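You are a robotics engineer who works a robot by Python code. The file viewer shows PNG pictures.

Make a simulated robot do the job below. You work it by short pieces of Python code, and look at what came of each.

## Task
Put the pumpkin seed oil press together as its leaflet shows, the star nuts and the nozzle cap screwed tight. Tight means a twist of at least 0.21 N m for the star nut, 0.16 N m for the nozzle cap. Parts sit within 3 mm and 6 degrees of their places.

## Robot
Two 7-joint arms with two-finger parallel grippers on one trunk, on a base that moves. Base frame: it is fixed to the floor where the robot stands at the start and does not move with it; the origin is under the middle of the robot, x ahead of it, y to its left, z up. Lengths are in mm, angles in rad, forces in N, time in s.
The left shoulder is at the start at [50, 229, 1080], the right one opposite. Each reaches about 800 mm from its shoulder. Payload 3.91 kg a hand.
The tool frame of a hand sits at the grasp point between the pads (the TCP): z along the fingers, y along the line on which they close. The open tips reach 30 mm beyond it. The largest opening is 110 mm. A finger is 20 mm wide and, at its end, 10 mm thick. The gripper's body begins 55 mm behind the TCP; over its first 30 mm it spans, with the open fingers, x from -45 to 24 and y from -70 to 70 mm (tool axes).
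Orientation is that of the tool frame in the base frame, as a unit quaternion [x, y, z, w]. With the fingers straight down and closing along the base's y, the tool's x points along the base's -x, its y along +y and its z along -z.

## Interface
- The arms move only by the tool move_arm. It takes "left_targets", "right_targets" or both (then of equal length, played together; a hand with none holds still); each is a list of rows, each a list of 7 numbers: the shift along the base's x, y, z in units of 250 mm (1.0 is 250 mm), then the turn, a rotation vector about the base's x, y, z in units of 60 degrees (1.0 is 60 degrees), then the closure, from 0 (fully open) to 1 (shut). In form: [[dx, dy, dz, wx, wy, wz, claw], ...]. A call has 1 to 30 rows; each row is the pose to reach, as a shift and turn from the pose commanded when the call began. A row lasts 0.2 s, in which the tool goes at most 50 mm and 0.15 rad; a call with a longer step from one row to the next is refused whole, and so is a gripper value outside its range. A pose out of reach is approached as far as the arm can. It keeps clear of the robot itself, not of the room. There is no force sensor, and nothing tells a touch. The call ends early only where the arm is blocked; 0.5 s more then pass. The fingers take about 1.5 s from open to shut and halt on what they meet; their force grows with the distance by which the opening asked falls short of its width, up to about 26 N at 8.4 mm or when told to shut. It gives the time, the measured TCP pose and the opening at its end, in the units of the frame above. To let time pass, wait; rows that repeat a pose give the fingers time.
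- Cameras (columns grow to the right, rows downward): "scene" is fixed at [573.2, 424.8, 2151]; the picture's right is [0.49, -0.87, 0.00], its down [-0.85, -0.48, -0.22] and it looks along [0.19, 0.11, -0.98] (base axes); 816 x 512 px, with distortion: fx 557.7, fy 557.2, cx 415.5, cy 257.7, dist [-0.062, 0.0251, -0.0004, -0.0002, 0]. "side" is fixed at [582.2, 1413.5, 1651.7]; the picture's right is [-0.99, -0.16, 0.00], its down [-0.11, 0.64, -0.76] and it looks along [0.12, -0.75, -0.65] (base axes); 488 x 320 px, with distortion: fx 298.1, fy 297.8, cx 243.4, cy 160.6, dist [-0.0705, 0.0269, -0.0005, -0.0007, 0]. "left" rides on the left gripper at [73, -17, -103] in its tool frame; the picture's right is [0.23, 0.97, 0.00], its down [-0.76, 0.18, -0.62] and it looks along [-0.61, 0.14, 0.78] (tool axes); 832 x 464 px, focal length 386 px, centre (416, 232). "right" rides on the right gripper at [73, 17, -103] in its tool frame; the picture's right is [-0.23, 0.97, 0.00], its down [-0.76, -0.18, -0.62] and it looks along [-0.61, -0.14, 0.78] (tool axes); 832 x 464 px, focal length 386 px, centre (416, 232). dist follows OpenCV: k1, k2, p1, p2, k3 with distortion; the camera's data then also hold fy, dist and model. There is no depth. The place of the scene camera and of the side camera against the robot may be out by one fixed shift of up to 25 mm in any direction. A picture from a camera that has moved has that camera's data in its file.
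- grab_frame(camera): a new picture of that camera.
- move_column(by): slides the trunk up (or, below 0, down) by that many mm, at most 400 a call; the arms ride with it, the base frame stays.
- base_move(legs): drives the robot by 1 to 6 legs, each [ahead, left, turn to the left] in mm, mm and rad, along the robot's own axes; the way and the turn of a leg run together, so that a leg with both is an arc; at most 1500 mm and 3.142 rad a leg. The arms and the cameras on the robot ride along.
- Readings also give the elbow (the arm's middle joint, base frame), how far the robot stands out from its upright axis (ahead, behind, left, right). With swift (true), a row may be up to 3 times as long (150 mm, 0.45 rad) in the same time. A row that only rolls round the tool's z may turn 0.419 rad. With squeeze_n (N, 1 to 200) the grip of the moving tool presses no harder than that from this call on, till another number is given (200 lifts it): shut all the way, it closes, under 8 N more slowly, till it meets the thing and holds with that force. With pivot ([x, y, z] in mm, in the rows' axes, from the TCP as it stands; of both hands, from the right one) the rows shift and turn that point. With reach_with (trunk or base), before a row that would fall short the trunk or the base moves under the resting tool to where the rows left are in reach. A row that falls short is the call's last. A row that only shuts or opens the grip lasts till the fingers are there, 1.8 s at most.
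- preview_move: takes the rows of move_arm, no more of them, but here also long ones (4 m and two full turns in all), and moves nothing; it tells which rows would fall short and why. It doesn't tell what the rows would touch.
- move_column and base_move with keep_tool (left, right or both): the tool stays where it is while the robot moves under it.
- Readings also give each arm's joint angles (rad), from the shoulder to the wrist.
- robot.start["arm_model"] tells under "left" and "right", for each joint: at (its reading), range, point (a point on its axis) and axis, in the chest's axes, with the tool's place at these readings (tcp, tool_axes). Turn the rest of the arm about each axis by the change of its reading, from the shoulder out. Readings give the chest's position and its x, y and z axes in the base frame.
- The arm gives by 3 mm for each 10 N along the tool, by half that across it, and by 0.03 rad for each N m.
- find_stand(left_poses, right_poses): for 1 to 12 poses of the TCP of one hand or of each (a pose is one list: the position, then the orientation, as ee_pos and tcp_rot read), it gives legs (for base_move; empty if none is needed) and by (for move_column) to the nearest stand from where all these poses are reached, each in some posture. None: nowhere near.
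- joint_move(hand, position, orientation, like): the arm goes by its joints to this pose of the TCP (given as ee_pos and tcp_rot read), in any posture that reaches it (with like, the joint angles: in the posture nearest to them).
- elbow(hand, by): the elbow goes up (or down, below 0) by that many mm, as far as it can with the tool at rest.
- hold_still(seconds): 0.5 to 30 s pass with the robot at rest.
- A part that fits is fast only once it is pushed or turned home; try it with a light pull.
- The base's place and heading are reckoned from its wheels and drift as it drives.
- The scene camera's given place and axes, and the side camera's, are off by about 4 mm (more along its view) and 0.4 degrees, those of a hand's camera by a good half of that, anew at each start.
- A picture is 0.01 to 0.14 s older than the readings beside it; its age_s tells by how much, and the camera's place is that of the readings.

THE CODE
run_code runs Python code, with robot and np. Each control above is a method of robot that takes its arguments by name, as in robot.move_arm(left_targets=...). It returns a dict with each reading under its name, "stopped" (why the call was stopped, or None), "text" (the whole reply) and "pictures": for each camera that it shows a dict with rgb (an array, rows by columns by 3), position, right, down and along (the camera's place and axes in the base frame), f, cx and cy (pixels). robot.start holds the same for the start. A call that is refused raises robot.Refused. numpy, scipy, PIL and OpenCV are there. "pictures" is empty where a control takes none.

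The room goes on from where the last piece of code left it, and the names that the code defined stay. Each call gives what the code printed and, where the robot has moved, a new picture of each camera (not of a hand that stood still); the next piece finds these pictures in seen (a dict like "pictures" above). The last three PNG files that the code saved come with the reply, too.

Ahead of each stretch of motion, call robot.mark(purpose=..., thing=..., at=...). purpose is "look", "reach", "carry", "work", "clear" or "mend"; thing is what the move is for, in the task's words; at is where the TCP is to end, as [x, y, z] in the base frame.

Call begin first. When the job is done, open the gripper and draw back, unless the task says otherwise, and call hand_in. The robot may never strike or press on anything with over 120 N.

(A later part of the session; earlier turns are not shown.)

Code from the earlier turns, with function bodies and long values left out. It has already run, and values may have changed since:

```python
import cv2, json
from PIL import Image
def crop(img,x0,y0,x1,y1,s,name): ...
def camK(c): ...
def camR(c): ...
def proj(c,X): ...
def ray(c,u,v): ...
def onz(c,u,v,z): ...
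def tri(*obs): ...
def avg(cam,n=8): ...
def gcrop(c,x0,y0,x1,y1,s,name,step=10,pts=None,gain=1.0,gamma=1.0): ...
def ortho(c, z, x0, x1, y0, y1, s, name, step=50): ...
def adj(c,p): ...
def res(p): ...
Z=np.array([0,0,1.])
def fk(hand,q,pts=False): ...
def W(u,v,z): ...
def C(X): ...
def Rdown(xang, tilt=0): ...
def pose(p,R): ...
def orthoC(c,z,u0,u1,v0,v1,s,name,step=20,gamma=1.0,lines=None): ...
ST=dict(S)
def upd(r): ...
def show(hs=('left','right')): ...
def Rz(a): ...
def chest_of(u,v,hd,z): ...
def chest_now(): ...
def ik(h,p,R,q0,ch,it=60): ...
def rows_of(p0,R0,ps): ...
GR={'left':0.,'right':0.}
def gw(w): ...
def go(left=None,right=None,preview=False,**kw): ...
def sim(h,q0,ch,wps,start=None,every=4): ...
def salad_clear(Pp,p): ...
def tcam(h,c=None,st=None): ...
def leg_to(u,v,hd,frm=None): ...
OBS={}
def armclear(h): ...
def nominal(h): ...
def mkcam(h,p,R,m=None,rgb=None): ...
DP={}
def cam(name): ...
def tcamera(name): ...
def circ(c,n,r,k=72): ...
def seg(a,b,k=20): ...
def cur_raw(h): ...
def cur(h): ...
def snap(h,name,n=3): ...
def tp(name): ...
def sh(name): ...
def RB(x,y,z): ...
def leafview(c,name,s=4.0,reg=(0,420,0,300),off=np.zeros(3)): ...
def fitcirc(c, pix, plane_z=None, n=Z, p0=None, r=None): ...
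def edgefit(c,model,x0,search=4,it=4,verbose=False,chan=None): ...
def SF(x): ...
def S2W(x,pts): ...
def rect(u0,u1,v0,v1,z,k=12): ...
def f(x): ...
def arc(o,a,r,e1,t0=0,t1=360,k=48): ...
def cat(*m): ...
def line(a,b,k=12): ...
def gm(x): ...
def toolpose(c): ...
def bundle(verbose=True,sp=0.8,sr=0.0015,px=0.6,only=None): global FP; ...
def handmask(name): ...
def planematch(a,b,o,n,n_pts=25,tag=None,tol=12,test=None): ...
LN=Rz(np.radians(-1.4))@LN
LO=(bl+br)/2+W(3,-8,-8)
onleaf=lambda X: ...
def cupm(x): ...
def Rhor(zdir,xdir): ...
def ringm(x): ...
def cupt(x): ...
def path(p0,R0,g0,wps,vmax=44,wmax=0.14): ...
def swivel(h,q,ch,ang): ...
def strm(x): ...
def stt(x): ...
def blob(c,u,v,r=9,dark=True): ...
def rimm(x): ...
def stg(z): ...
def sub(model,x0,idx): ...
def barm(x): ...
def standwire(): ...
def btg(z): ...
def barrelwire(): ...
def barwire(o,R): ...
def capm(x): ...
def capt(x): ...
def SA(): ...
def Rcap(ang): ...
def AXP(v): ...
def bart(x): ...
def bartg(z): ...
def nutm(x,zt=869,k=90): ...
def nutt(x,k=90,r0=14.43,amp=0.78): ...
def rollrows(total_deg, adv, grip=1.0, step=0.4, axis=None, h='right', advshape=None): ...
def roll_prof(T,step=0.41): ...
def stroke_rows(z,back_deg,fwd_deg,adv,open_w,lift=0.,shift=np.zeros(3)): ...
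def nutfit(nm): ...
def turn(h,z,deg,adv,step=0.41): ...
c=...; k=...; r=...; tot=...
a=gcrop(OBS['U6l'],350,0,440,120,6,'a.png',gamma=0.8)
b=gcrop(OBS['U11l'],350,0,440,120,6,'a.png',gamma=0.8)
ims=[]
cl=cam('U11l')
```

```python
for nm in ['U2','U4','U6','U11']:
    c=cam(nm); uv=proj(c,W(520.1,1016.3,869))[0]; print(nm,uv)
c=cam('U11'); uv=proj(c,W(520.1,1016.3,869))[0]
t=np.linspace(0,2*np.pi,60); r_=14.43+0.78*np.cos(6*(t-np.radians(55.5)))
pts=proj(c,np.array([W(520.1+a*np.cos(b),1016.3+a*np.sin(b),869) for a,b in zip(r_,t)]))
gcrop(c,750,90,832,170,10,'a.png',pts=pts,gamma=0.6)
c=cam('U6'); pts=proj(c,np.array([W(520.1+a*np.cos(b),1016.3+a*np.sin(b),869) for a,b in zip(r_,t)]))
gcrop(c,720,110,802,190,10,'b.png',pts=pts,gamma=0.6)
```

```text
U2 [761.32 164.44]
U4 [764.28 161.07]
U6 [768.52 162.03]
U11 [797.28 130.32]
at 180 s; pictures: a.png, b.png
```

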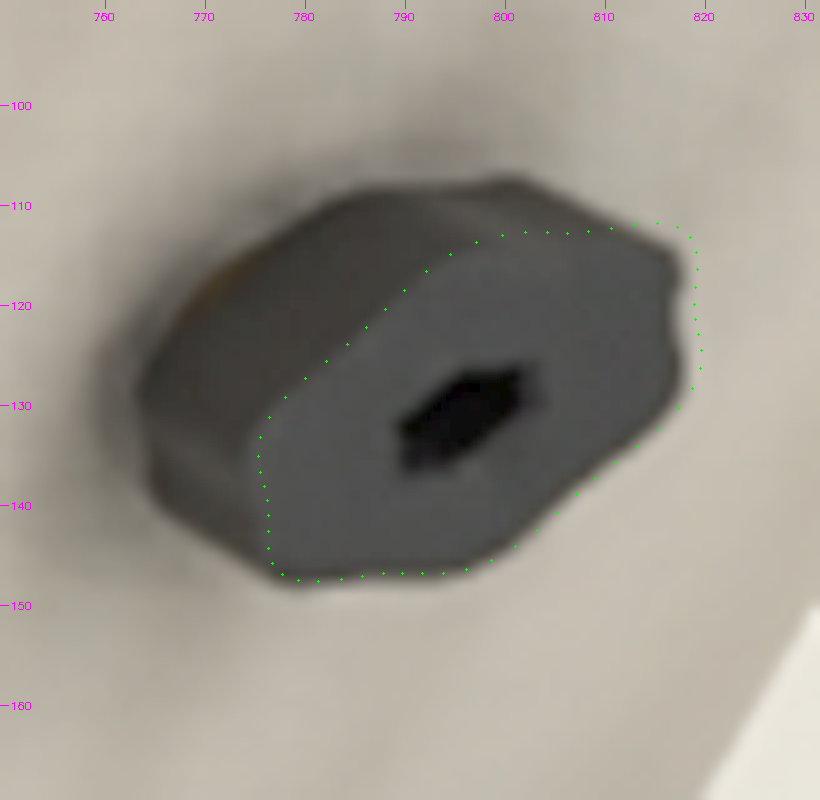

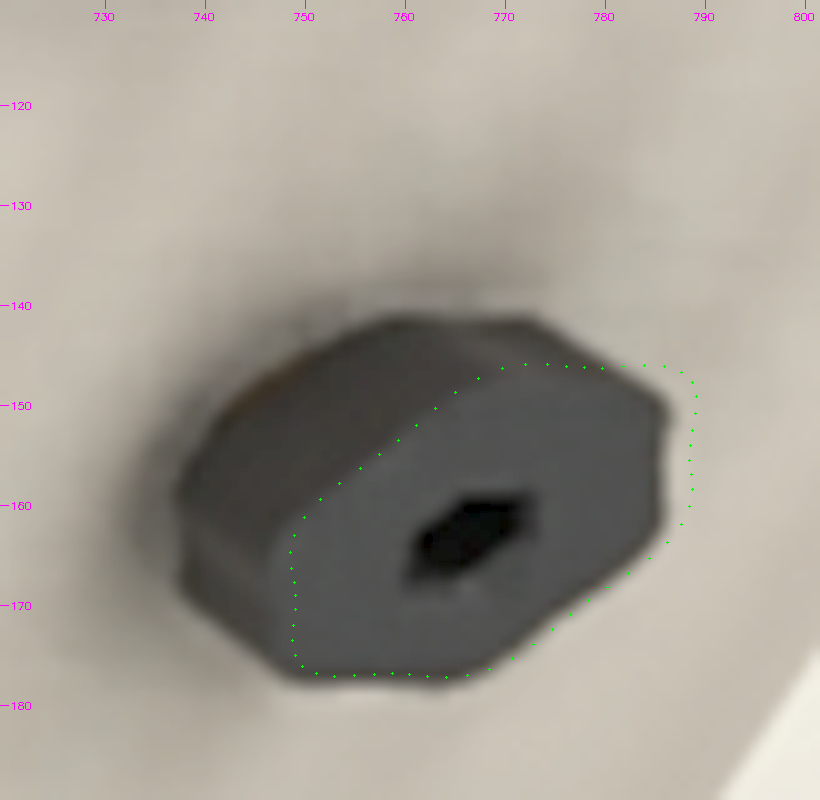

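```python
robot.mark(purpose='work',thing='star nut',at=[float(x) for x in W(795.8,924.6,1043.5)])
r=turn('right',-Z,-125,-0.8)
c=snap('right','U12'); cl=snap('left','U12l'); show(['right'])
for nm in ['U6l','U12l']:
    im=OBS[nm]['rgb'].astype(float)
    print(nm,'front',np.round(im[2:5,376:400].mean(0)[:,1]).astype(int))
    print(nm,'back ',np.round(im[99:103,376:390].mean(0)[:,1]).astype(int))
gcrop(cl,350,0,440,120,6,'a.png',gamma=0.8)
q=ST['right_joint angles']
for ang in (115.5,175.5):
    print(ang); sim('right',q,chest_now(),[(W(795,925,1085),None,0),(W(690,975,1075),Rdown((39+ang)/2),0),(W(540,1016,985),Rdown(ang),0),(W(520,1016,935),None,0),(W(520,1016,884.5),None,0)],every=3)
```

```text
right uvz [ 795.55  924.26 1043.76] x [0.783, 0.622, -0.004] z [-0.005, 0.0, -1.0] w 28.1 q [1.536, 0.503, -1.48, 1.428, -1.607, 1.642, 0.475] elb [ 652.23  657.72 1217.7 ]
base [250.5 936.7] 12.67 chest z 1220.5 out [648.0, 295.0, 378.0, 426.0] t 181.8
U6l front [226 227 226 226 227 230 225 147  52  24  29  29  28  27  27  26  27  27  25  45 100 133 140 143]
U6l back  [193 195 196 193  99  34  36  37  37  38  38  59 102 124]
U12l front [227 228 227 227 231 226 143  49  25  30  29  29  29  27  27  26  26  26  31  79 121 130 132 141]
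U12l back  [176 194 196 193 112  37  28  31  31  32  30  59 110 131]
115.5
0 [ 795.  925. 1063.] [ 1.57  0.5  -1.46  1.42 -1.58  1.68  0.48] 0.0 0.0 elb [ 655.  662. 1222.] wr [ 796.  925. 1253.] salad 192
3 [ 743.  950. 1080.] [ 1.59  0.49 -1.44  1.6  -1.55  1.71  0.33] 0.0 0.0 elb [ 655.  665. 1229.] wr [ 744.  950. 1270.] salad 199
6 [ 677.  979. 1067.] [ 1.57  0.44 -1.45  1.79 -1.55  1.69  0.17] 0.0 0.0 elb [ 658.  681. 1221.] wr [ 677.  979. 1257.] salad 207
9 [ 586. 1003. 1013.] [ 1.48  0.34 -1.54  2.   -1.65  1.61  0.08] 0.0 0.0 elb [ 660.  712. 1192.] wr [ 586. 1003. 1203.] salad 222
12 [ 520. 1016.  927.] [ 1.33  0.22 -1.73  2.05 -1.88  1.5   0.07] 0.0 0.0 elb [ 651.  747. 1143.] wr [ 520. 1016. 1117.] salad 245
15 [ 520. 1016.  884.] [ 1.26  0.21 -1.8   1.99 -1.97  1.44  0.05] 0.0 0.0 elb [ 645.  747. 1122.] wr [ 520. 1016. 1074.] salad 244
175.5
0 [ 795.  925. 1064.] [ 1.57  0.5  -1.46  1.42 -1.58  1.68  0.48] 0.0 0.0 elb [ 655.  662. 1222.] wr [ 796.  925. 1254.] salad 192
3 [ 764.  940. 1082.] [ 1.6   0.49 -1.44  1.53 -1.55  1.71  0.24] 0.0 0.0 elb [ 655.  663. 1230.] wr [ 765.  940. 1272.] salad 198
6 [ 728.  957. 1079.] [ 1.59  0.48 -1.44  1.65 -1.54  1.71 -0.05] 0.0 0.0 elb [ 656.  668. 1227.] wr [ 728.  957. 1269.] salad 200
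9 [ 691.  974. 1075.] [ 1.58  0.45 -1.44  1.75 -1.54  1.7  -0.33] 0.0 0.0 elb [ 658.  678. 1225.] wr [ 691.  974. 1265.] salad 207
12 [ 639.  989. 1044.] [ 1.53  0.41 -1.48  1.89 -1.59  1.66 -0.57] 0.0 0.0 elb [ 659.  690. 1209.] wr [ 639.  989. 1234.] salad 209
15 [ 586. 1003. 1013.] [ 1.47  0.34 -1.54  2.   -1.65  1.61 -0.81] 0.0 0.0 elb [ 660.  712. 1192.] wr [ 586. 1003. 1203.] salad 222
18 [ 534. 1016.  970.] [ 1.41  0.24 -1.64  2.07 -1.76  1.55 -1.  ] 0.0 0.0 elb [ 657.  742. 1169.] wr [ 534. 1016. 1160.] salad 244
21 [ 520. 1016.  889.] [ 1.27  0.21 -1.8   2.   -1.96  1.44 -0.99] 0.0 0.0 elb [ 646.  747. 1125.] wr [ 520. 1016. 1079.] salad 244
22 [ 520. 1016.  884.] [ 1.26  0.21 -1.81  1.99 -1.97  1.43 -0.99] 0.0 0.0 elb [ 645.  747. 1123.] wr [ 520. 1016. 1074.] salad 245
at 182 s; pictures: scene, right, side, a.png
```

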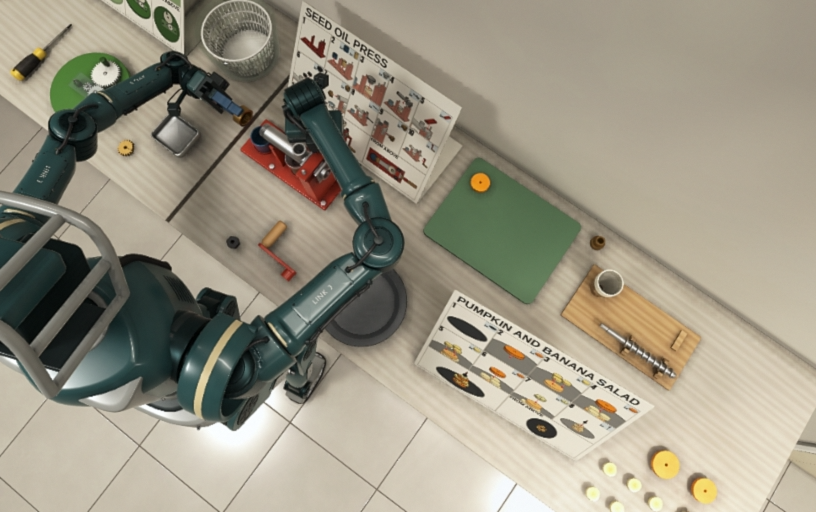

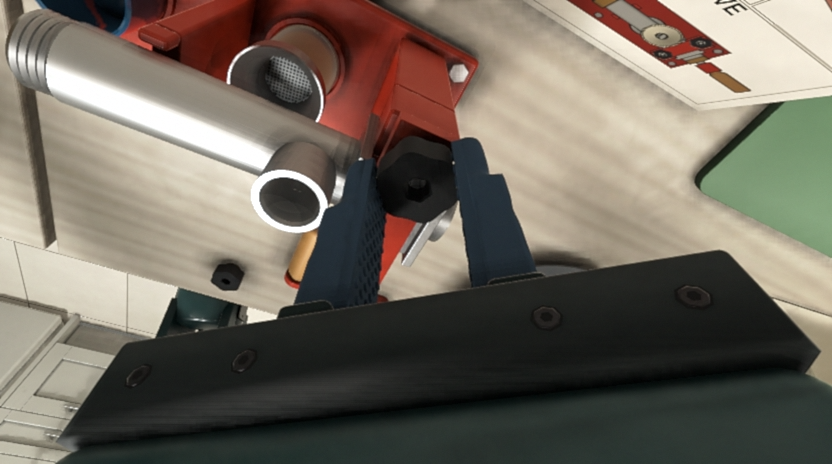

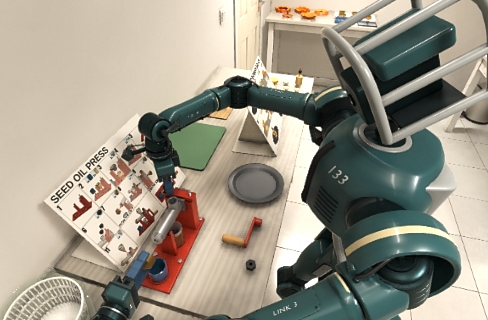

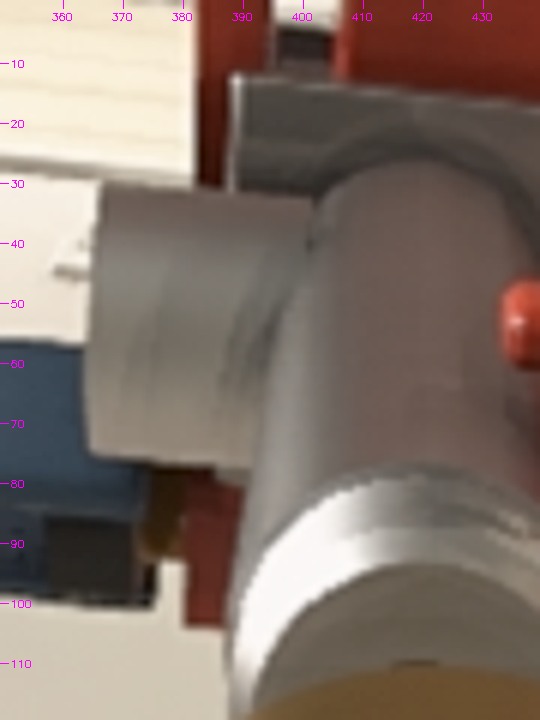

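```python
GR['right']=1
robot.mark(purpose='clear',thing='star nut',at=[float(x) for x in W(795,925,1075)])
go(right=[(None,None,gw(44))])
robot.mark(purpose='reach',thing='star nut',at=[float(x) for x in W(520.5,1016.3,884.5)])
go(right=[(W(795.5,924.5,1072),None,gw(46),25),(W(770,935,1088),Rdown(48),gw(48)),(W(660,985,1075),Rdown(80),gw(50)),(W(535,1014,980),Rdown(112),gw(50)),(W(520.5,1016.3,920),Rdown(113),gw(50))])
c=snap('right','V0'); show(['right'])
c=cam('V0'); x,e,ok=edgefit(c,lambda x:nutm(np.r_[x,14.43,0.78]),[520.5,1016.3,np.radians(52)],search=7); print(x[:2],np.degrees(x[2]),e,ok)
uv=proj(c,W(x[0],x[1],869))[0].astype(int)
gcrop(c,uv[0]-70,max(uv[1]-60,0),uv[0]+70,uv[1]+60,6,'a.png',pts=proj(c,nutm(np.r_[x,14.43,0.78])[0]),gamma=0.6)
```

```text
right uvz [ 521.67 1016.06  918.09] x [-0.39, 0.921, -0.002] z [0.001, -0.002, -1.0] w 49.9 q [1.344, 0.211, -1.759, 2.04, -1.878, 1.468, 0.117] elb [ 652.3   747.53 1144.6 ]
base [250.5 936.7] 12.67 chest z 1217.4 out [648.0, 295.0, 381.0, 335.0] t 186.1
[ 520.33 1016.93] 55.46737228944022 0.1517494982523109 1.0
at 186 s; pictures: scene, right, side, a.png
```

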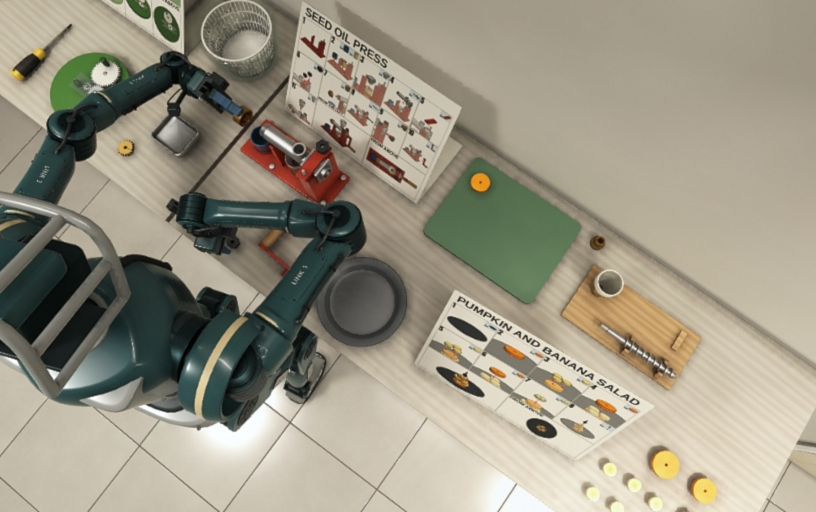

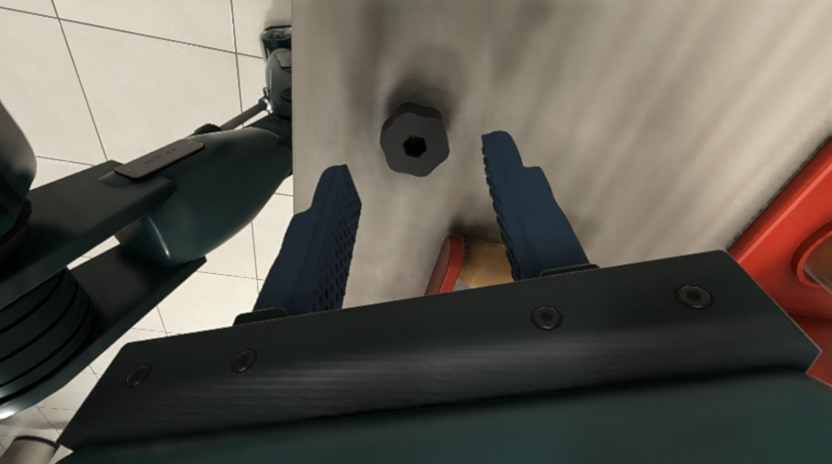

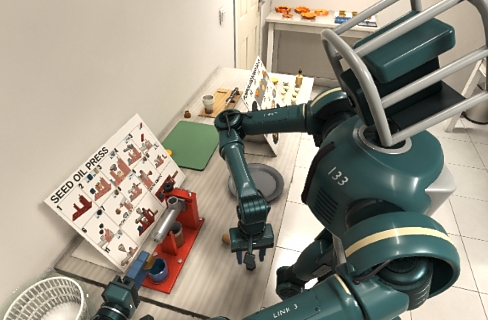

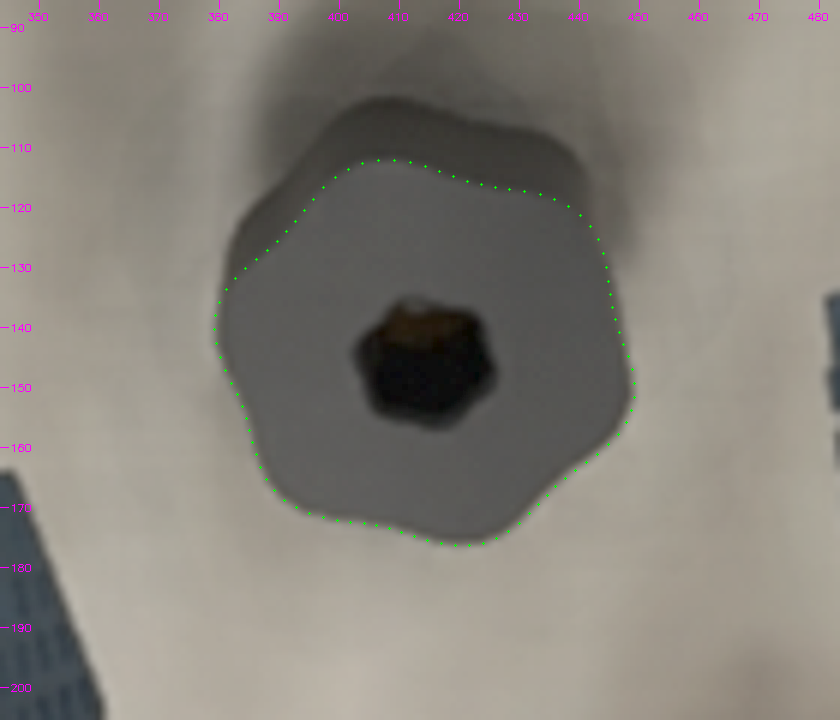

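```python
go(right=[(W(x[0],x[1],884.6),Rdown(115.5),gw(42),22)])
go(right=[(None,None,1)]); print(ST['right_width'])
c=snap('right','V1'); print(nutfit('V1'))
if 26.5<ST['right_width']<29.5:
    robot.mark(purpose='carry',thing='star nut',at=[float(x) for x in W(727.8,925.6,1048)])
    go(right=[(W(522,1016,915),None,1,30),(W(570,1000,1020),Rdown(155),1),(W(670,955,1085),Rdown(205),1),(W(722,928,1080),Rdown(226),1),(W(727.8,925.6,1064),Rdown(228),1,15)])
    c=snap('right','V2'); cl=snap('left','V2l'); print(nutfit('V2')); show()
    gcrop(c,340,60,500,250,5,'a.png',gamma=0.7); gcrop(cl,310,0,420,60,10,'b.png',gamma=0.7)
```

```text
28.0
(array([-0.32,  0.04, 17.26, -0.49]), np.float64(0.24), np.float64(0.93))
(array([-0.62, -0.09, 17.57,  0.36]), np.float64(0.24), np.float64(0.91))
left uvz [ 764.26 1161.55  979.46] x [-0.991, 0.02, -0.135] z [-0.021, -1.0, 0.002] w 43.7 q [1.241, 0.358, -1.888, 0.553, 0.188, 1.616, 2.517] elb [ 498.24 1322.13 1112.9 ]
right uvz [ 730.42  927.05 1063.7 ] x [-0.67, -0.742, 0.003] z [-0.006, 0.001, -1.0] w 28.0 q [1.595, 0.574, -1.492, 1.71, -1.532, 1.66, -2.616] elb [ 649.64  640.01 1229.2 ]
base [250.5 936.7] 12.67 chest z 1217.5 out [648.0, 295.0, 381.0, 442.0] t 192.1
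at 192 s; pictures: scene, right, side, a.png, b.png
```

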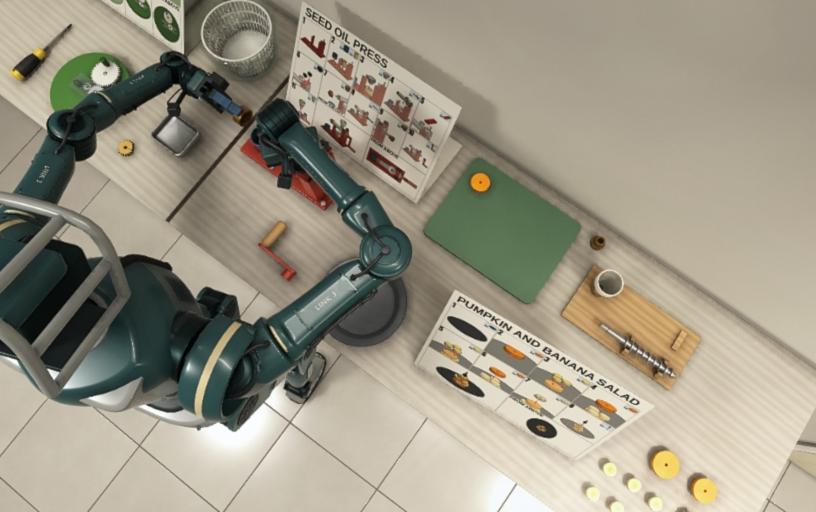

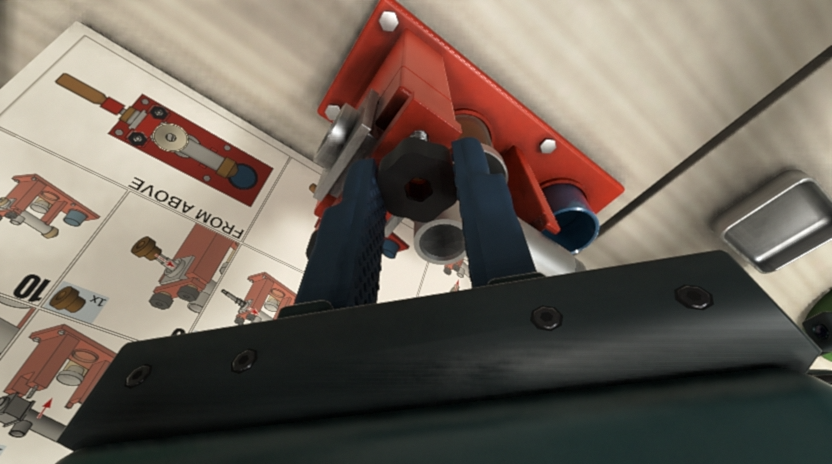

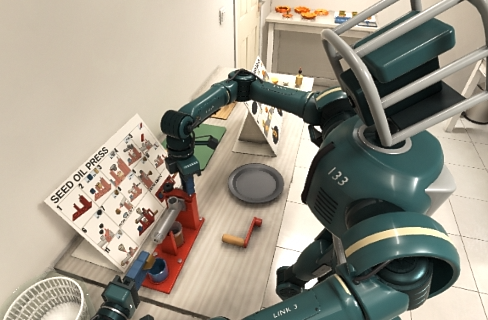

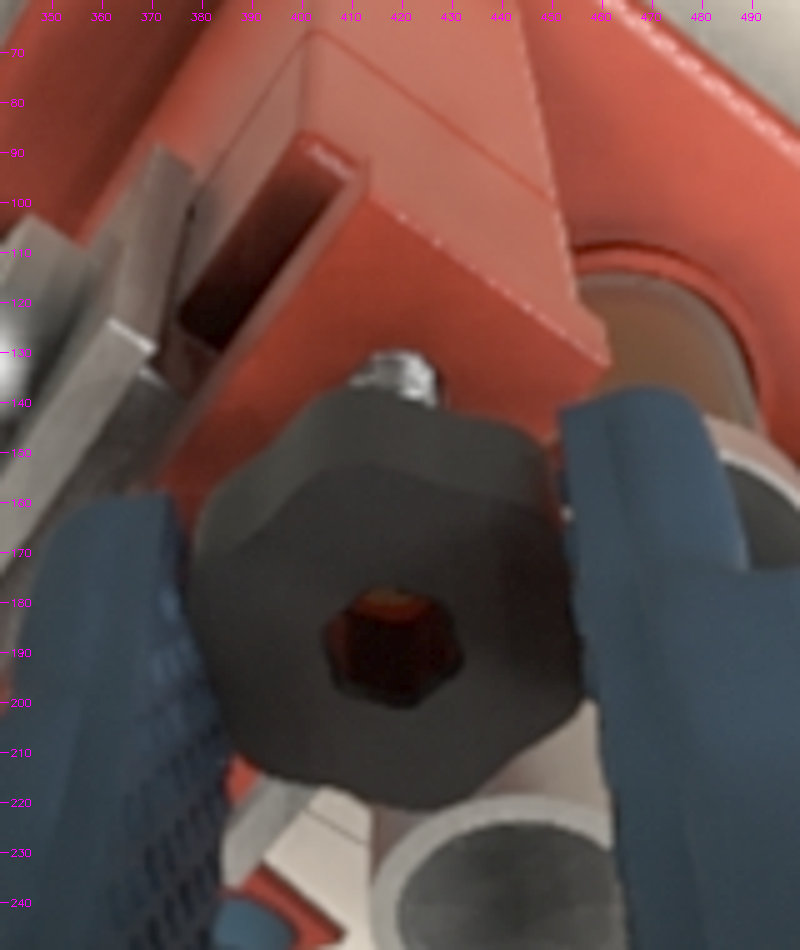

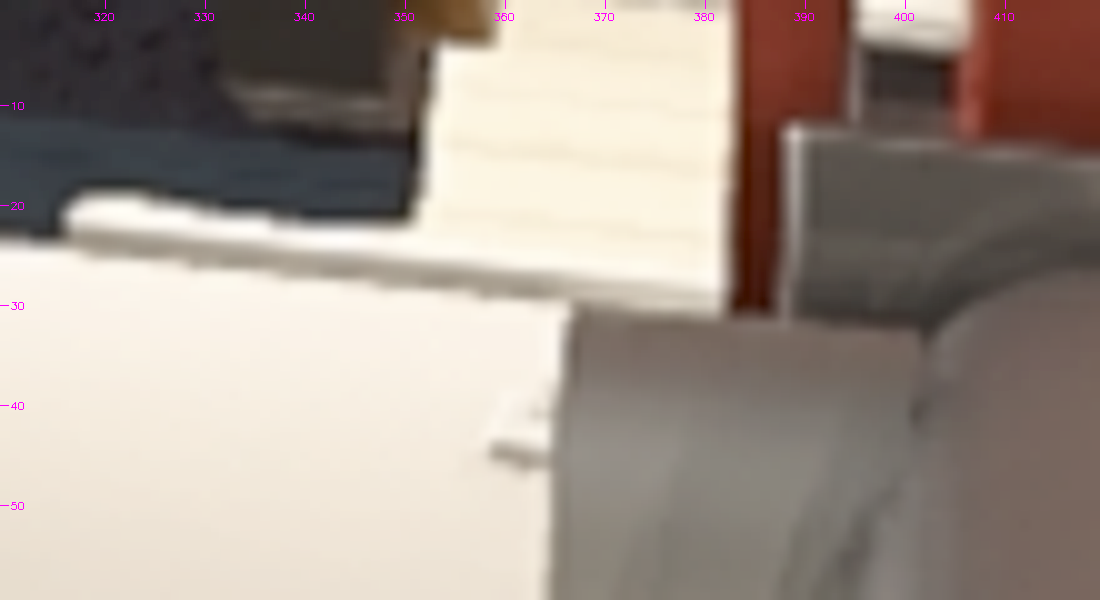

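```python
# front stud top in earlier right views
for nm,uv in [('U2',None),('U4',None),('U5',None),('U6',None),('U11',None)]:
    c=cam(nm); g=proj(c,W(727.8,925.6,1022.3))[0]; x0,y0=int(g[0])-16,int(g[1])-16
    im=c['rgb'][y0:y0+32,x0:x0+32].astype(float).min(2); m=im>0.85*im.max(); yy,xx=np.nonzero(m)
    px=(xx.mean()+x0,yy.mean()+y0); p,R=tp(nm); nf=nutfit(nm)[0]
    print(nm,np.round(px,1),m.sum(),C(onz(c,*px,1022.3)),C(onz(c,*px,1021.3))[:2],'nut',C(p+R@nf[:3]))
c=cam('V2'); t=np.linspace(0,2*np.pi,40)
pts=np.vstack([proj(c,np.array([W(727.8+4*np.cos(a),925.6+4*np.sin(a),z) for a in t])) for z in (1008,1022.3)])
gcrop(c,390,110,450,170,14,'a.png',pts=pts,gamma=0.7)
cl=cam('V2l'); p,R=tp('V2'); nb2=C(p+R@np.array([-0.5,-0.05,17.4+17.5])); print('nut bottom',nb2)
for nm,cc in (('U6l',(795.9,924.5,1012)),('V2l',tuple(nb2+[0,0,2])),('V2l',(727.8,925.6,nb2[2]+2))):
    cl=cam(nm); uv=proj(cl,np.array([W(cc[0]+7.5*np.cos(a),cc[1]+7.5*np.sin(a),cc[2]) for a in t])); print(nm,uv[uv[:,1].argmax()])
print(np.round(OBS['U6l']['rgb'][88:98,375:378].astype(float).mean((1,2))),np.round(OBS['V2l']['rgb'][0:9,355:358].astype(float).mean((1,2))))
```

```text
U2 [598.1 172.3] 174 [ 727.72  926.29 1022.3 ] [727.22 926.88] nut [ 795.71  924.08 1032.13]
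U4 [600.4 171.6] 177 [ 727.24  925.38 1022.3 ] [726.74 925.99] nut [ 795.14  924.37 1030.46]
U5 [601.2 175.8] 176 [ 727.8   926.29 1022.3 ] [727.29 926.91] nut [ 795.48  924.37 1029.29]
U6 [602.3 174.5] 182 [ 728.16  925.97 1022.3 ] [727.65 926.58] nut [ 795.93  924.66 1028.22]
U11 [607.1 159.8] 190 [ 727.67  925.43 1022.3 ] [727.22 926.04] nut [ 795.47  924.2  1027.05]
nut bottom [ 730.6   927.43 1028.8 ]
U6l [378.01  92.82]
V2l [355.3    4.04]
V2l [355.6   -0.55]
[ 20.  21.  21.  23.  35. 112. 197. 196. 190. 190.] [ 56.  57.  57.  52. 120. 231. 241. 236. 233.]
at 192 s; pictures: a.png
```

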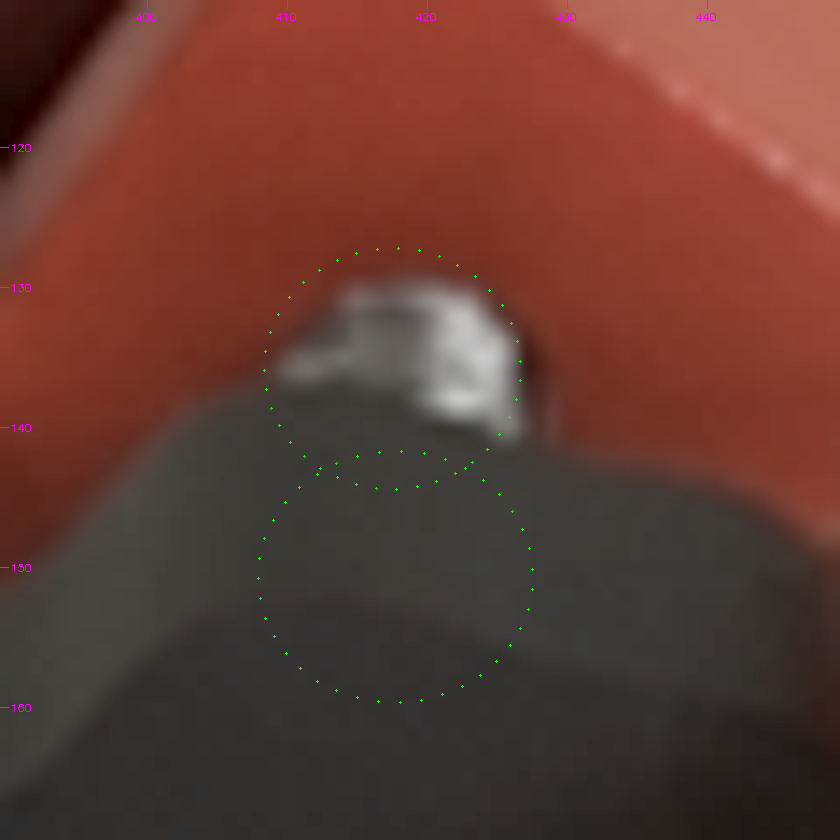

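```python
p,R=cur('right')
go(right=[(p+W(-2.7,-1.3,-4.5),Rdown(228),1,3)])
c=snap('right','V3'); cl=snap('left','V3l'); show(['right'])
p,R=tp('V3'); nb2=C(p+R@np.array([-0.5,-0.05,17.4+17.5])); print('nut bottom',nb2)
c=cam('V3')
pts=np.vstack([proj(c,np.array([W(727.7+4*np.cos(a),925.9+4*np.sin(a),z) for a in t])) for z in (1009.2,)])
gcrop(c,390,110,450,170,14,'a.png',pts=pts,gamma=0.7)
print(np.round(OBS['V3l']['rgb'][0:9,360:363].astype(float).mean((1,2))))
gcrop(cl,330,0,420,40,12,'b.png',gamma=0.7)
cl=cam('U6l'); uv=proj(cl,np.array([W(728.05+7.5*np.cos(a),926+7.5*np.sin(a),1026) for a in t])); print(uv[uv[:,1].argmax()])
uv=proj(cl,np.array([W(730.6+7.5*np.cos(a),927.4+7.5*np.sin(a),1031) for a in t])); print(uv[uv[:,1].argmax()])
for nm in ('U6l','V2l','V3l'): print(np.round(OBS[nm]['rgb'][26:35,370:376].astype(float).mean((1,2))))
```

```text
right uvz [ 725.96  925.99 1058.7 ] x [-0.672, -0.741, 0.003] z [-0.005, 0.001, -1.0] w 28.0 q [1.587, 0.581, -1.496, 1.728, -1.541, 1.651, -2.606] elb [ 647.07  633.57 1224.4 ]
base [250.5 936.7] 12.67 chest z 1217.4 out [648.0, 295.0, 381.0, 443.0] t 192.7
nut bottom [ 726.17  926.35 1023.8 ]
[ 96. 202. 210. 218. 236. 242. 244. 246. 247.]
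[362.32   1.1 ]
[355.45   4.53]
[238. 228. 181. 170. 142.  95.  75.  73.  74.]
[243. 233. 185. 174. 151. 100.  77.  75.  76.]
[250. 248. 199. 186. 167. 109.  83.  80.  82.]
at 193 s; pictures: scene, right, side, a.png, b.png
```

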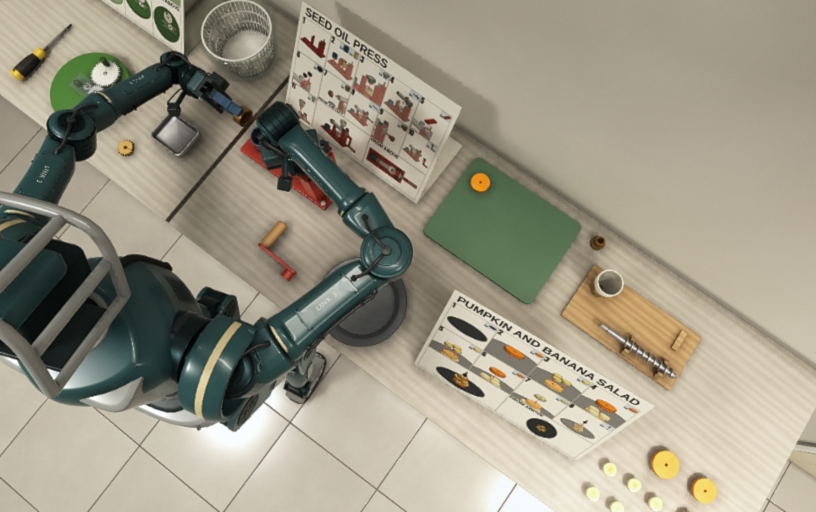

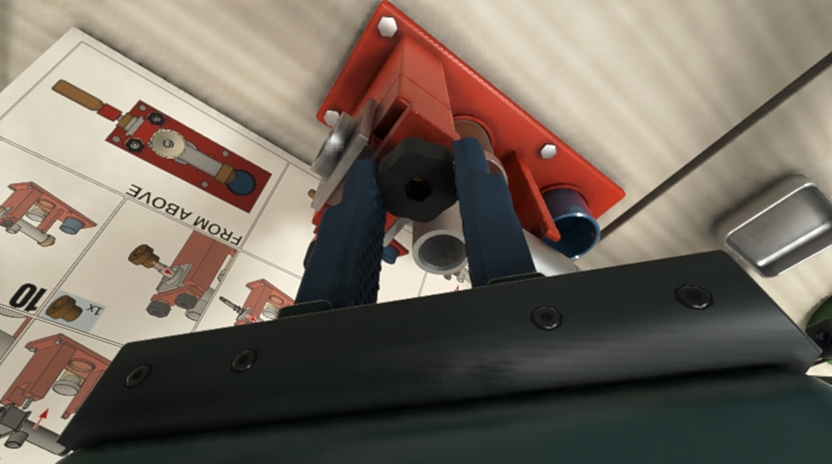

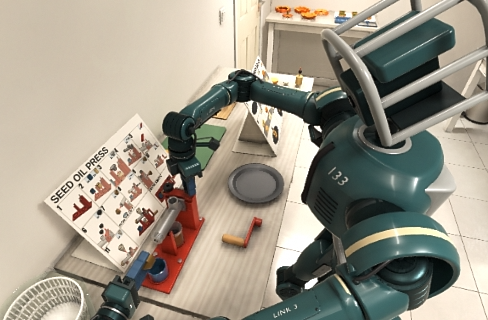

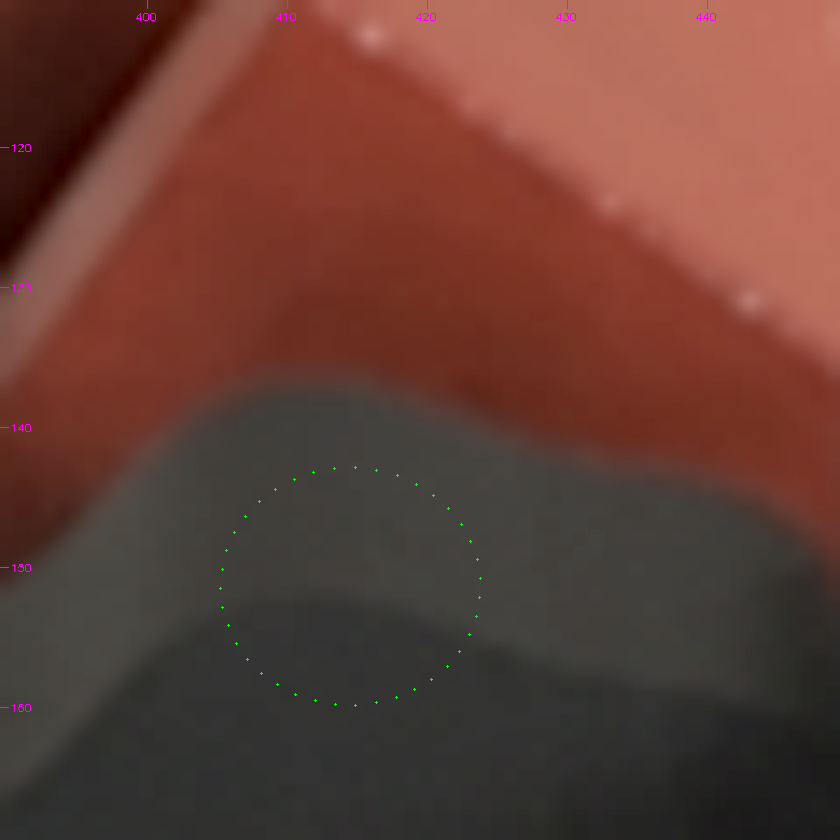

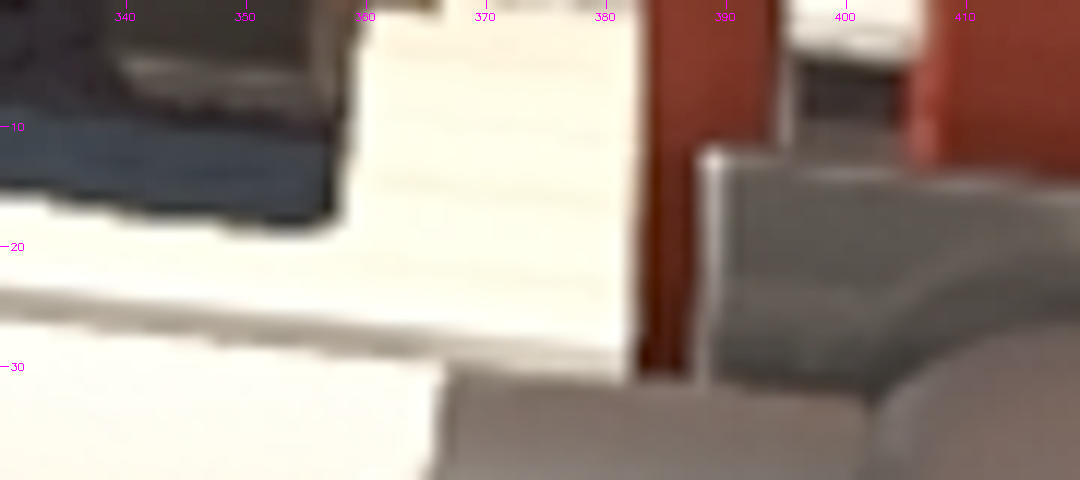

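```python
for a,b in [('V2','V3'),('V3','T5'),('V2','T4'),('U1','V3')]: print(a,b,planematch(a,b,LO,LN,test=onleaf))
bundle(False)
for nm in ('T5','U1','V2','V3'):
    p,R=tp(nm); nf=nutfit(nm)[0]; print(nm,C(p),C(p+R@np.array([nf[0],nf[1],nf[2]+17.5])),DP[nm][:3])
c=cam('V2'); print(C(onz(c,418.3,138.6,1008.5)),C(onz(c,418.3,138.6,1009.5)))
```

```text
V2 V3 65
V3 T5 60
V2 T4 62
U1 V3 68
T5 [ 796.32  925.02 1051.26] [ 795.69  924.68 1017.52] [-0.05  0.44 -0.59]
U1 [ 796.55  925.12 1048.22] [ 796.28  924.5  1014.43] [-0.1   0.64 -0.56]
V2 [ 729.82  926.78 1064.13] [ 730.1   927.24 1029.03] [-0.62 -0.2   0.43]
V3 [ 726.86  925.9  1059.31] [ 727.23  926.37 1024.14] [ 0.88 -0.2   0.61]
[ 728.   926.3 1008.5] [ 727.63  926.03 1009.5 ]
at 193 s; pictures: none, as the robot has not moved
```

```python
def rel(h,dp,n=1,rv=np.zeros(3),g=None,**kw):
    g=GR[h] if g is None else g; GR[h]=g
    rows=[[float(x) for x in np.r_[dp*(i+1)/n/250,rv*(i+1)/n/(np.pi/3),g]] for i in range(n)]
    return upd(robot.move_arm(**{h+'_targets':rows},**kw))
rows=[[float(x) for x in np.r_[W(*d)/250,0,0,0,1]] for d in [(0.6,-0.3,-1),(0.6,-0.3,-3),(0.6,-0.3,-5.5)]]
upd(robot.move_arm(right_targets=rows))
c=snap('right','V4'); cl=snap('left','V4l'); show(['right']); print(nutfit('V4'))
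a=gcrop(cl,330,0,420,40,12,'b.png',gamma=0.7); b=gcrop(OBS['V3l'],330,0,420,40,12,'b.png',gamma=0.7); Image.fromarray(np.vstack([b,a])).save('b.png')
```

```text
right uvz [ 726.96  925.4  1053.46] x [-0.671, -0.741, -0.004] z [0.008, -0.002, -1.0] w 28.0 q [1.58, 0.585, -1.504, 1.737, -1.559, 1.641, -2.601] elb [ 644.89  635.03 1224.9 ]
base [250.5 936.7] 12.67 chest z 1217.4 out [648.0, 295.0, 381.0, 444.0] t 193.8
(array([-0.66, -0.1 , 17.67,  0.29]), np.float64(0.24), np.float64(0.94))
at 194 s; pictures: scene, right, side, b.png
```

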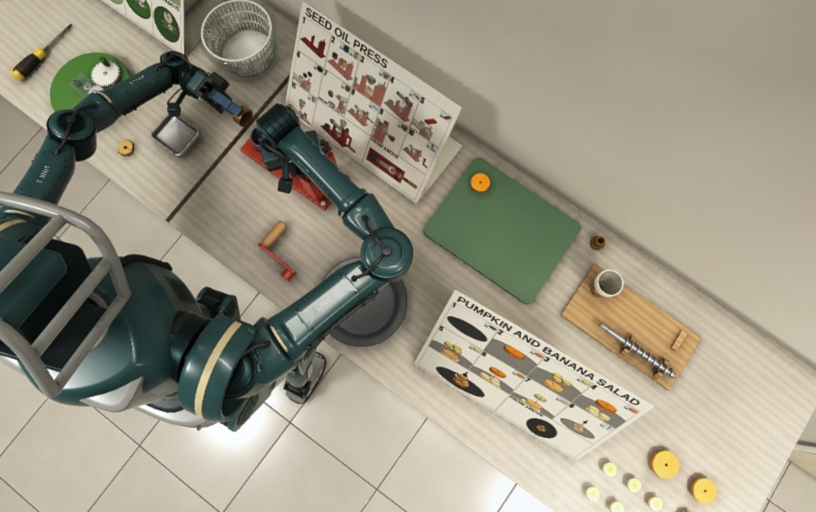

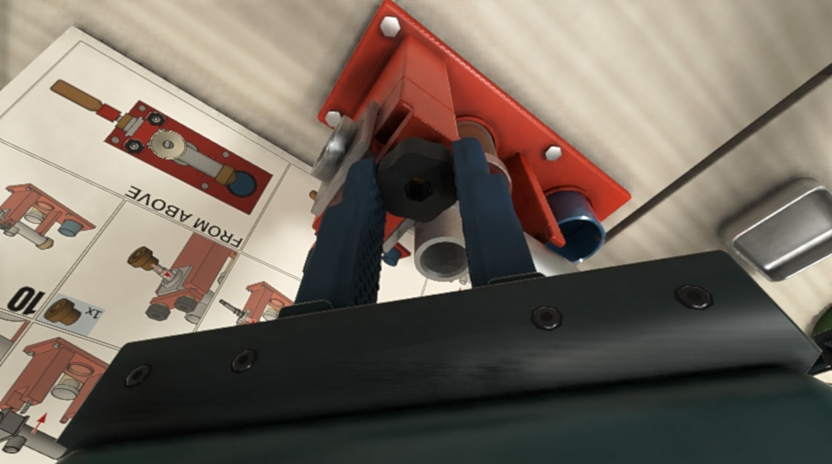

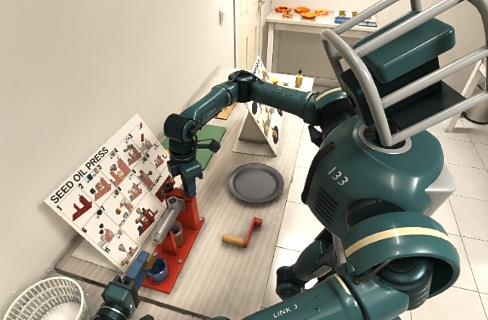

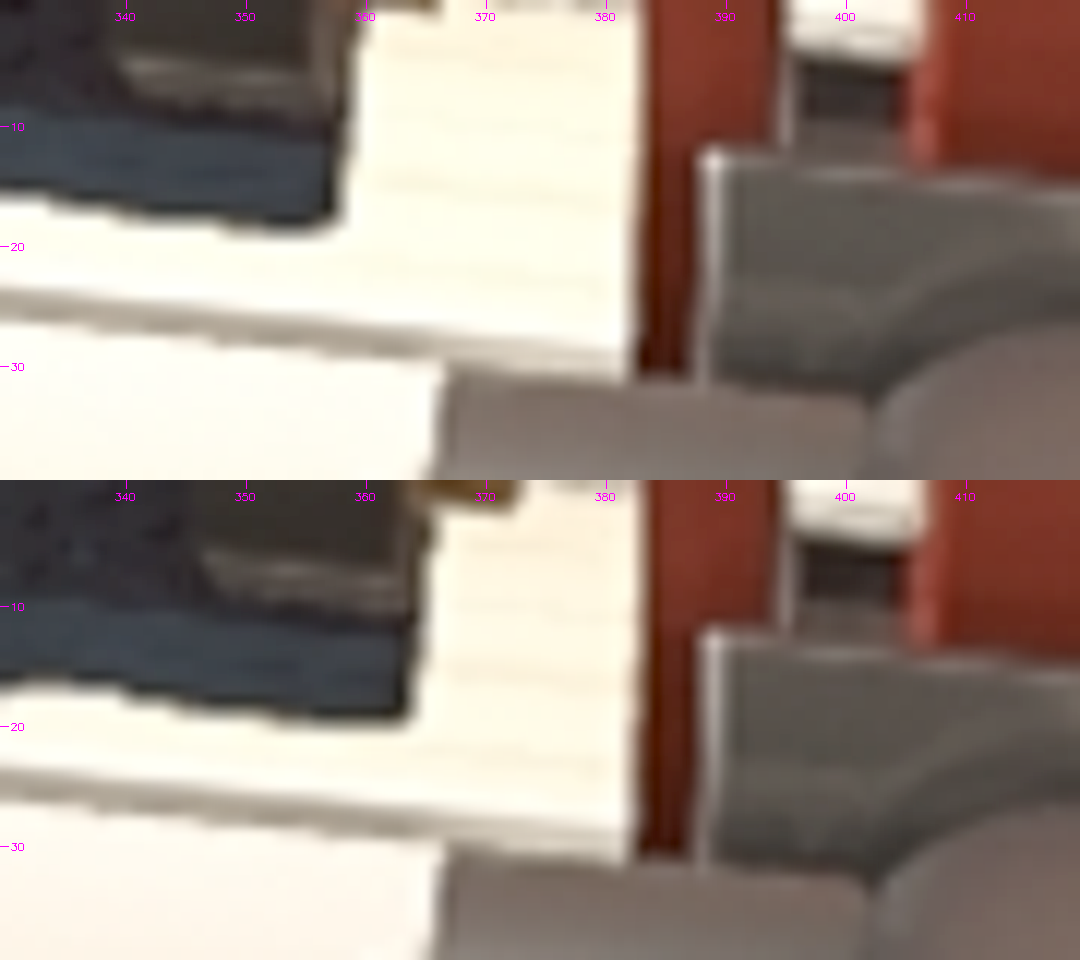

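```python
robot.mark(purpose='work',thing='star nut',at=[float(x) for x in W(727.6,925.8,1044)])
rows=[[float(x) for x in np.r_[-Z*d/250,0,0,0,1]] for d in (2,4.2,6.2)]
for f in roll_prof(np.radians(300)): rows.append([float(x) for x in np.r_[-Z*(6.2+2.2*(0.5*min(1,4*f)+0.5*f))/250,-Z*5*f,1]])
r=upd(robot.move_arm(right_targets=rows))
c=snap('right','V5'); cl=snap('left','V5l'); show(['right']); print(nutfit('V5'))
gcrop(cl,330,0,420,40,12,'b.png',gamma=0.7)
print(np.round(cl['rgb'][0:1,370:388].astype(float).mean((0,2))))
```

```text
right uvz [ 727.92  925.28 1048.49] x [0.316, -0.949, -0.0] z [0.009, 0.003, -1.0] w 28.0 q [1.607, 0.59, -1.553, 1.74, -1.543, 1.599, 2.621] elb [ 649.95  633.   1229.5 ]
base [250.5 936.7] 12.67 chest z 1217.4 out [648.0, 295.0, 381.0, 444.0] t 197.5
(array([-0.42,  0.06, 17.04, -0.62]), np.float64(0.2), np.float64(0.83))
[ 19.  20.  22.  22.  23.  26.  27.  25.  19.  65. 138. 171. 174.  97.  41.  45.  47.  47.]
at 197 s; pictures: scene, right, side, b.png
```

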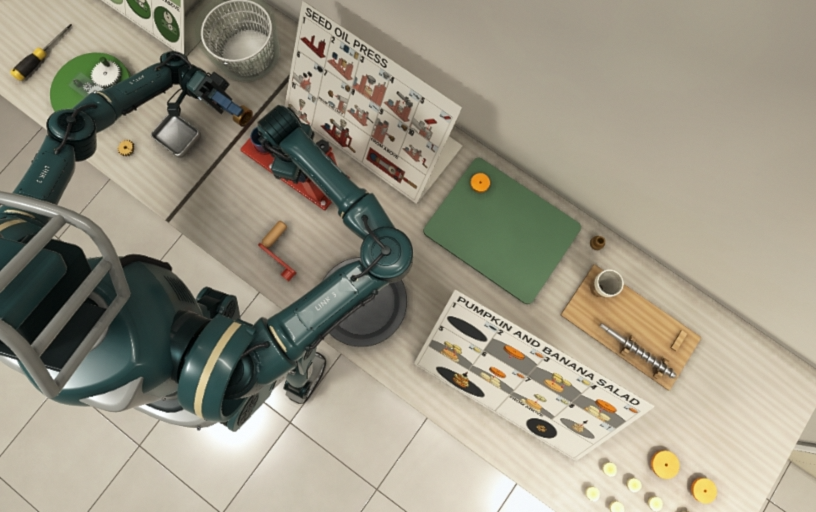

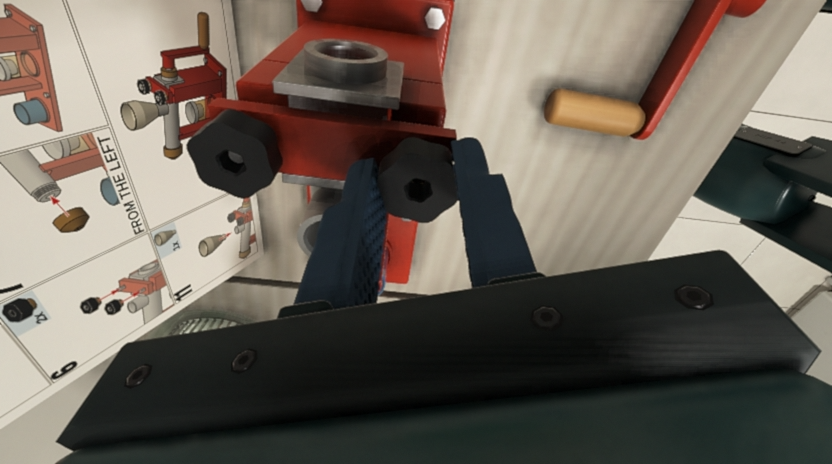

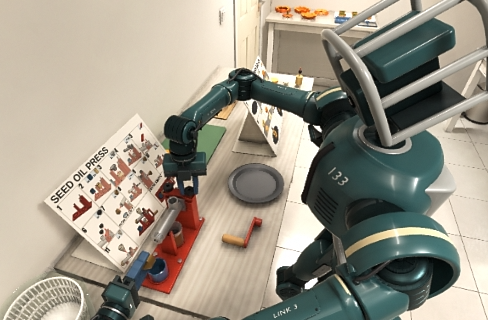

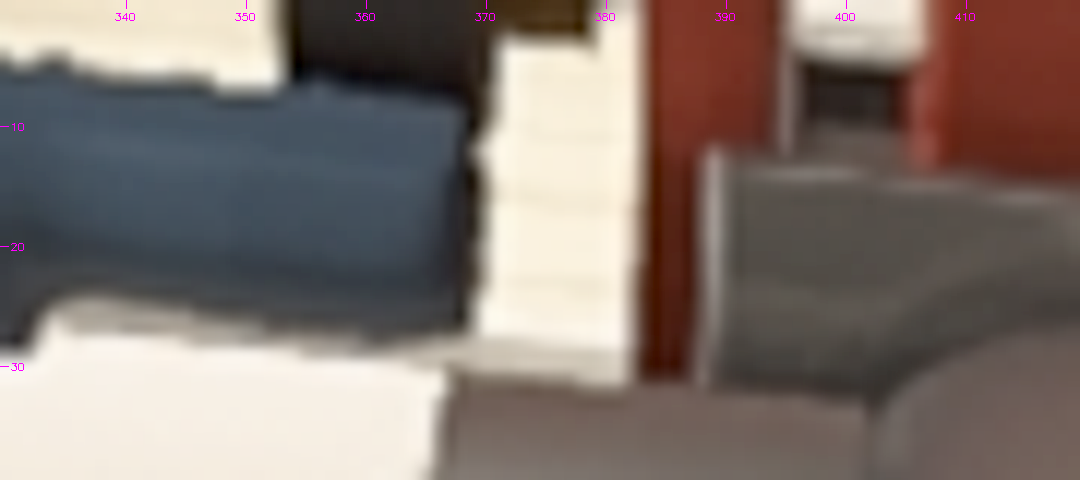

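```python
for k in range(3):
    rows=stroke_rows(-Z,300,300,1.05,41,lift=2.2 if k==0 else 0.2)
    r=upd(robot.move_arm(right_targets=rows))
    c=snap('right',f'V{6+k}'); cl=snap('left',f'V{6+k}l'); show(['right']); print(nutfit(f'V{6+k}'))
    print(np.round(cl['rgb'][0:1,370:388].astype(float).mean((0,2))),np.round(cl['rgb'][6:9,379:387].astype(float).mean((0,2))))
    if r.get('stopped') or ST['right_width']>28.6: break
gcrop(cl,330,0,420,40,12,'b.png',gamma=0.7)
```

```text
right uvz [ 727.47  925.11 1047.02] x [0.305, -0.952, -0.002] z [0.006, 0.004, -1.0] w 28.0 q [1.625, 0.592, -1.58, 1.74, -1.529, 1.578, 2.63] elb [ 646.33  635.6  1231.5 ]
base [250.5 936.7] 12.67 chest z 1217.2 out [648.0, 295.0, 381.0, 444.0] t 204.7
(array([-0.73,  0.09, 16.33, -0.69]), np.float64(0.21), np.float64(0.78))
[ 22.  23.  28.  29.  28.  27.  27.  24.  22.  20.  77. 153. 164.  87.  43.  50.  51.  50.] [234. 237. 236. 179.  83.  41.  48.  49.]
right uvz [ 728.31  923.03 1047.21] x [0.304, -0.953, 0.0] z [0.006, 0.002, -1.0] w 28.0 q [1.627, 0.59, -1.569, 1.737, -1.527, 1.592, 2.632] elb [ 647.79  632.55 1232.1 ]
base [250.5 936.7] 12.67 chest z 1214.4 out [648.0, 295.0, 386.0, 444.0] t 211.9
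(array([-1.53, -0.1 , 17.04, -0.54]), np.float64(0.23), np.float64(0.83))
[22. 24. 25. 21. 21. 18. 15. 16. 16. 19. 21. 23. 42. 63. 50. 47. 49. 49.] [234. 235. 238. 233. 122.  39.  43.  45.]
right uvz [ 726.94  923.64 1045.61] x [0.31, -0.951, 0.001] z [0.006, 0.001, -1.0] w 28.0 q [1.635, 0.59, -1.578, 1.737, -1.52, 1.588, 2.625] elb [ 644.   631.4 1227.8]
base [250.5 936.7] 12.67 chest z 1210.8 out [648.0, 295.0, 388.0, 443.0] t 219.1
(array([-1.18, -0.02, 16.43, -0.16]), np.float64(0.24), np.float64(0.84))
[20. 19. 19. 17. 14. 15. 16. 14. 13. 14. 17. 21. 35. 58. 49. 46. 47. 48.] [229. 228. 234. 233. 134.  45.  39.  42.]
at 219 s; pictures: scene, right, side, b.png
```

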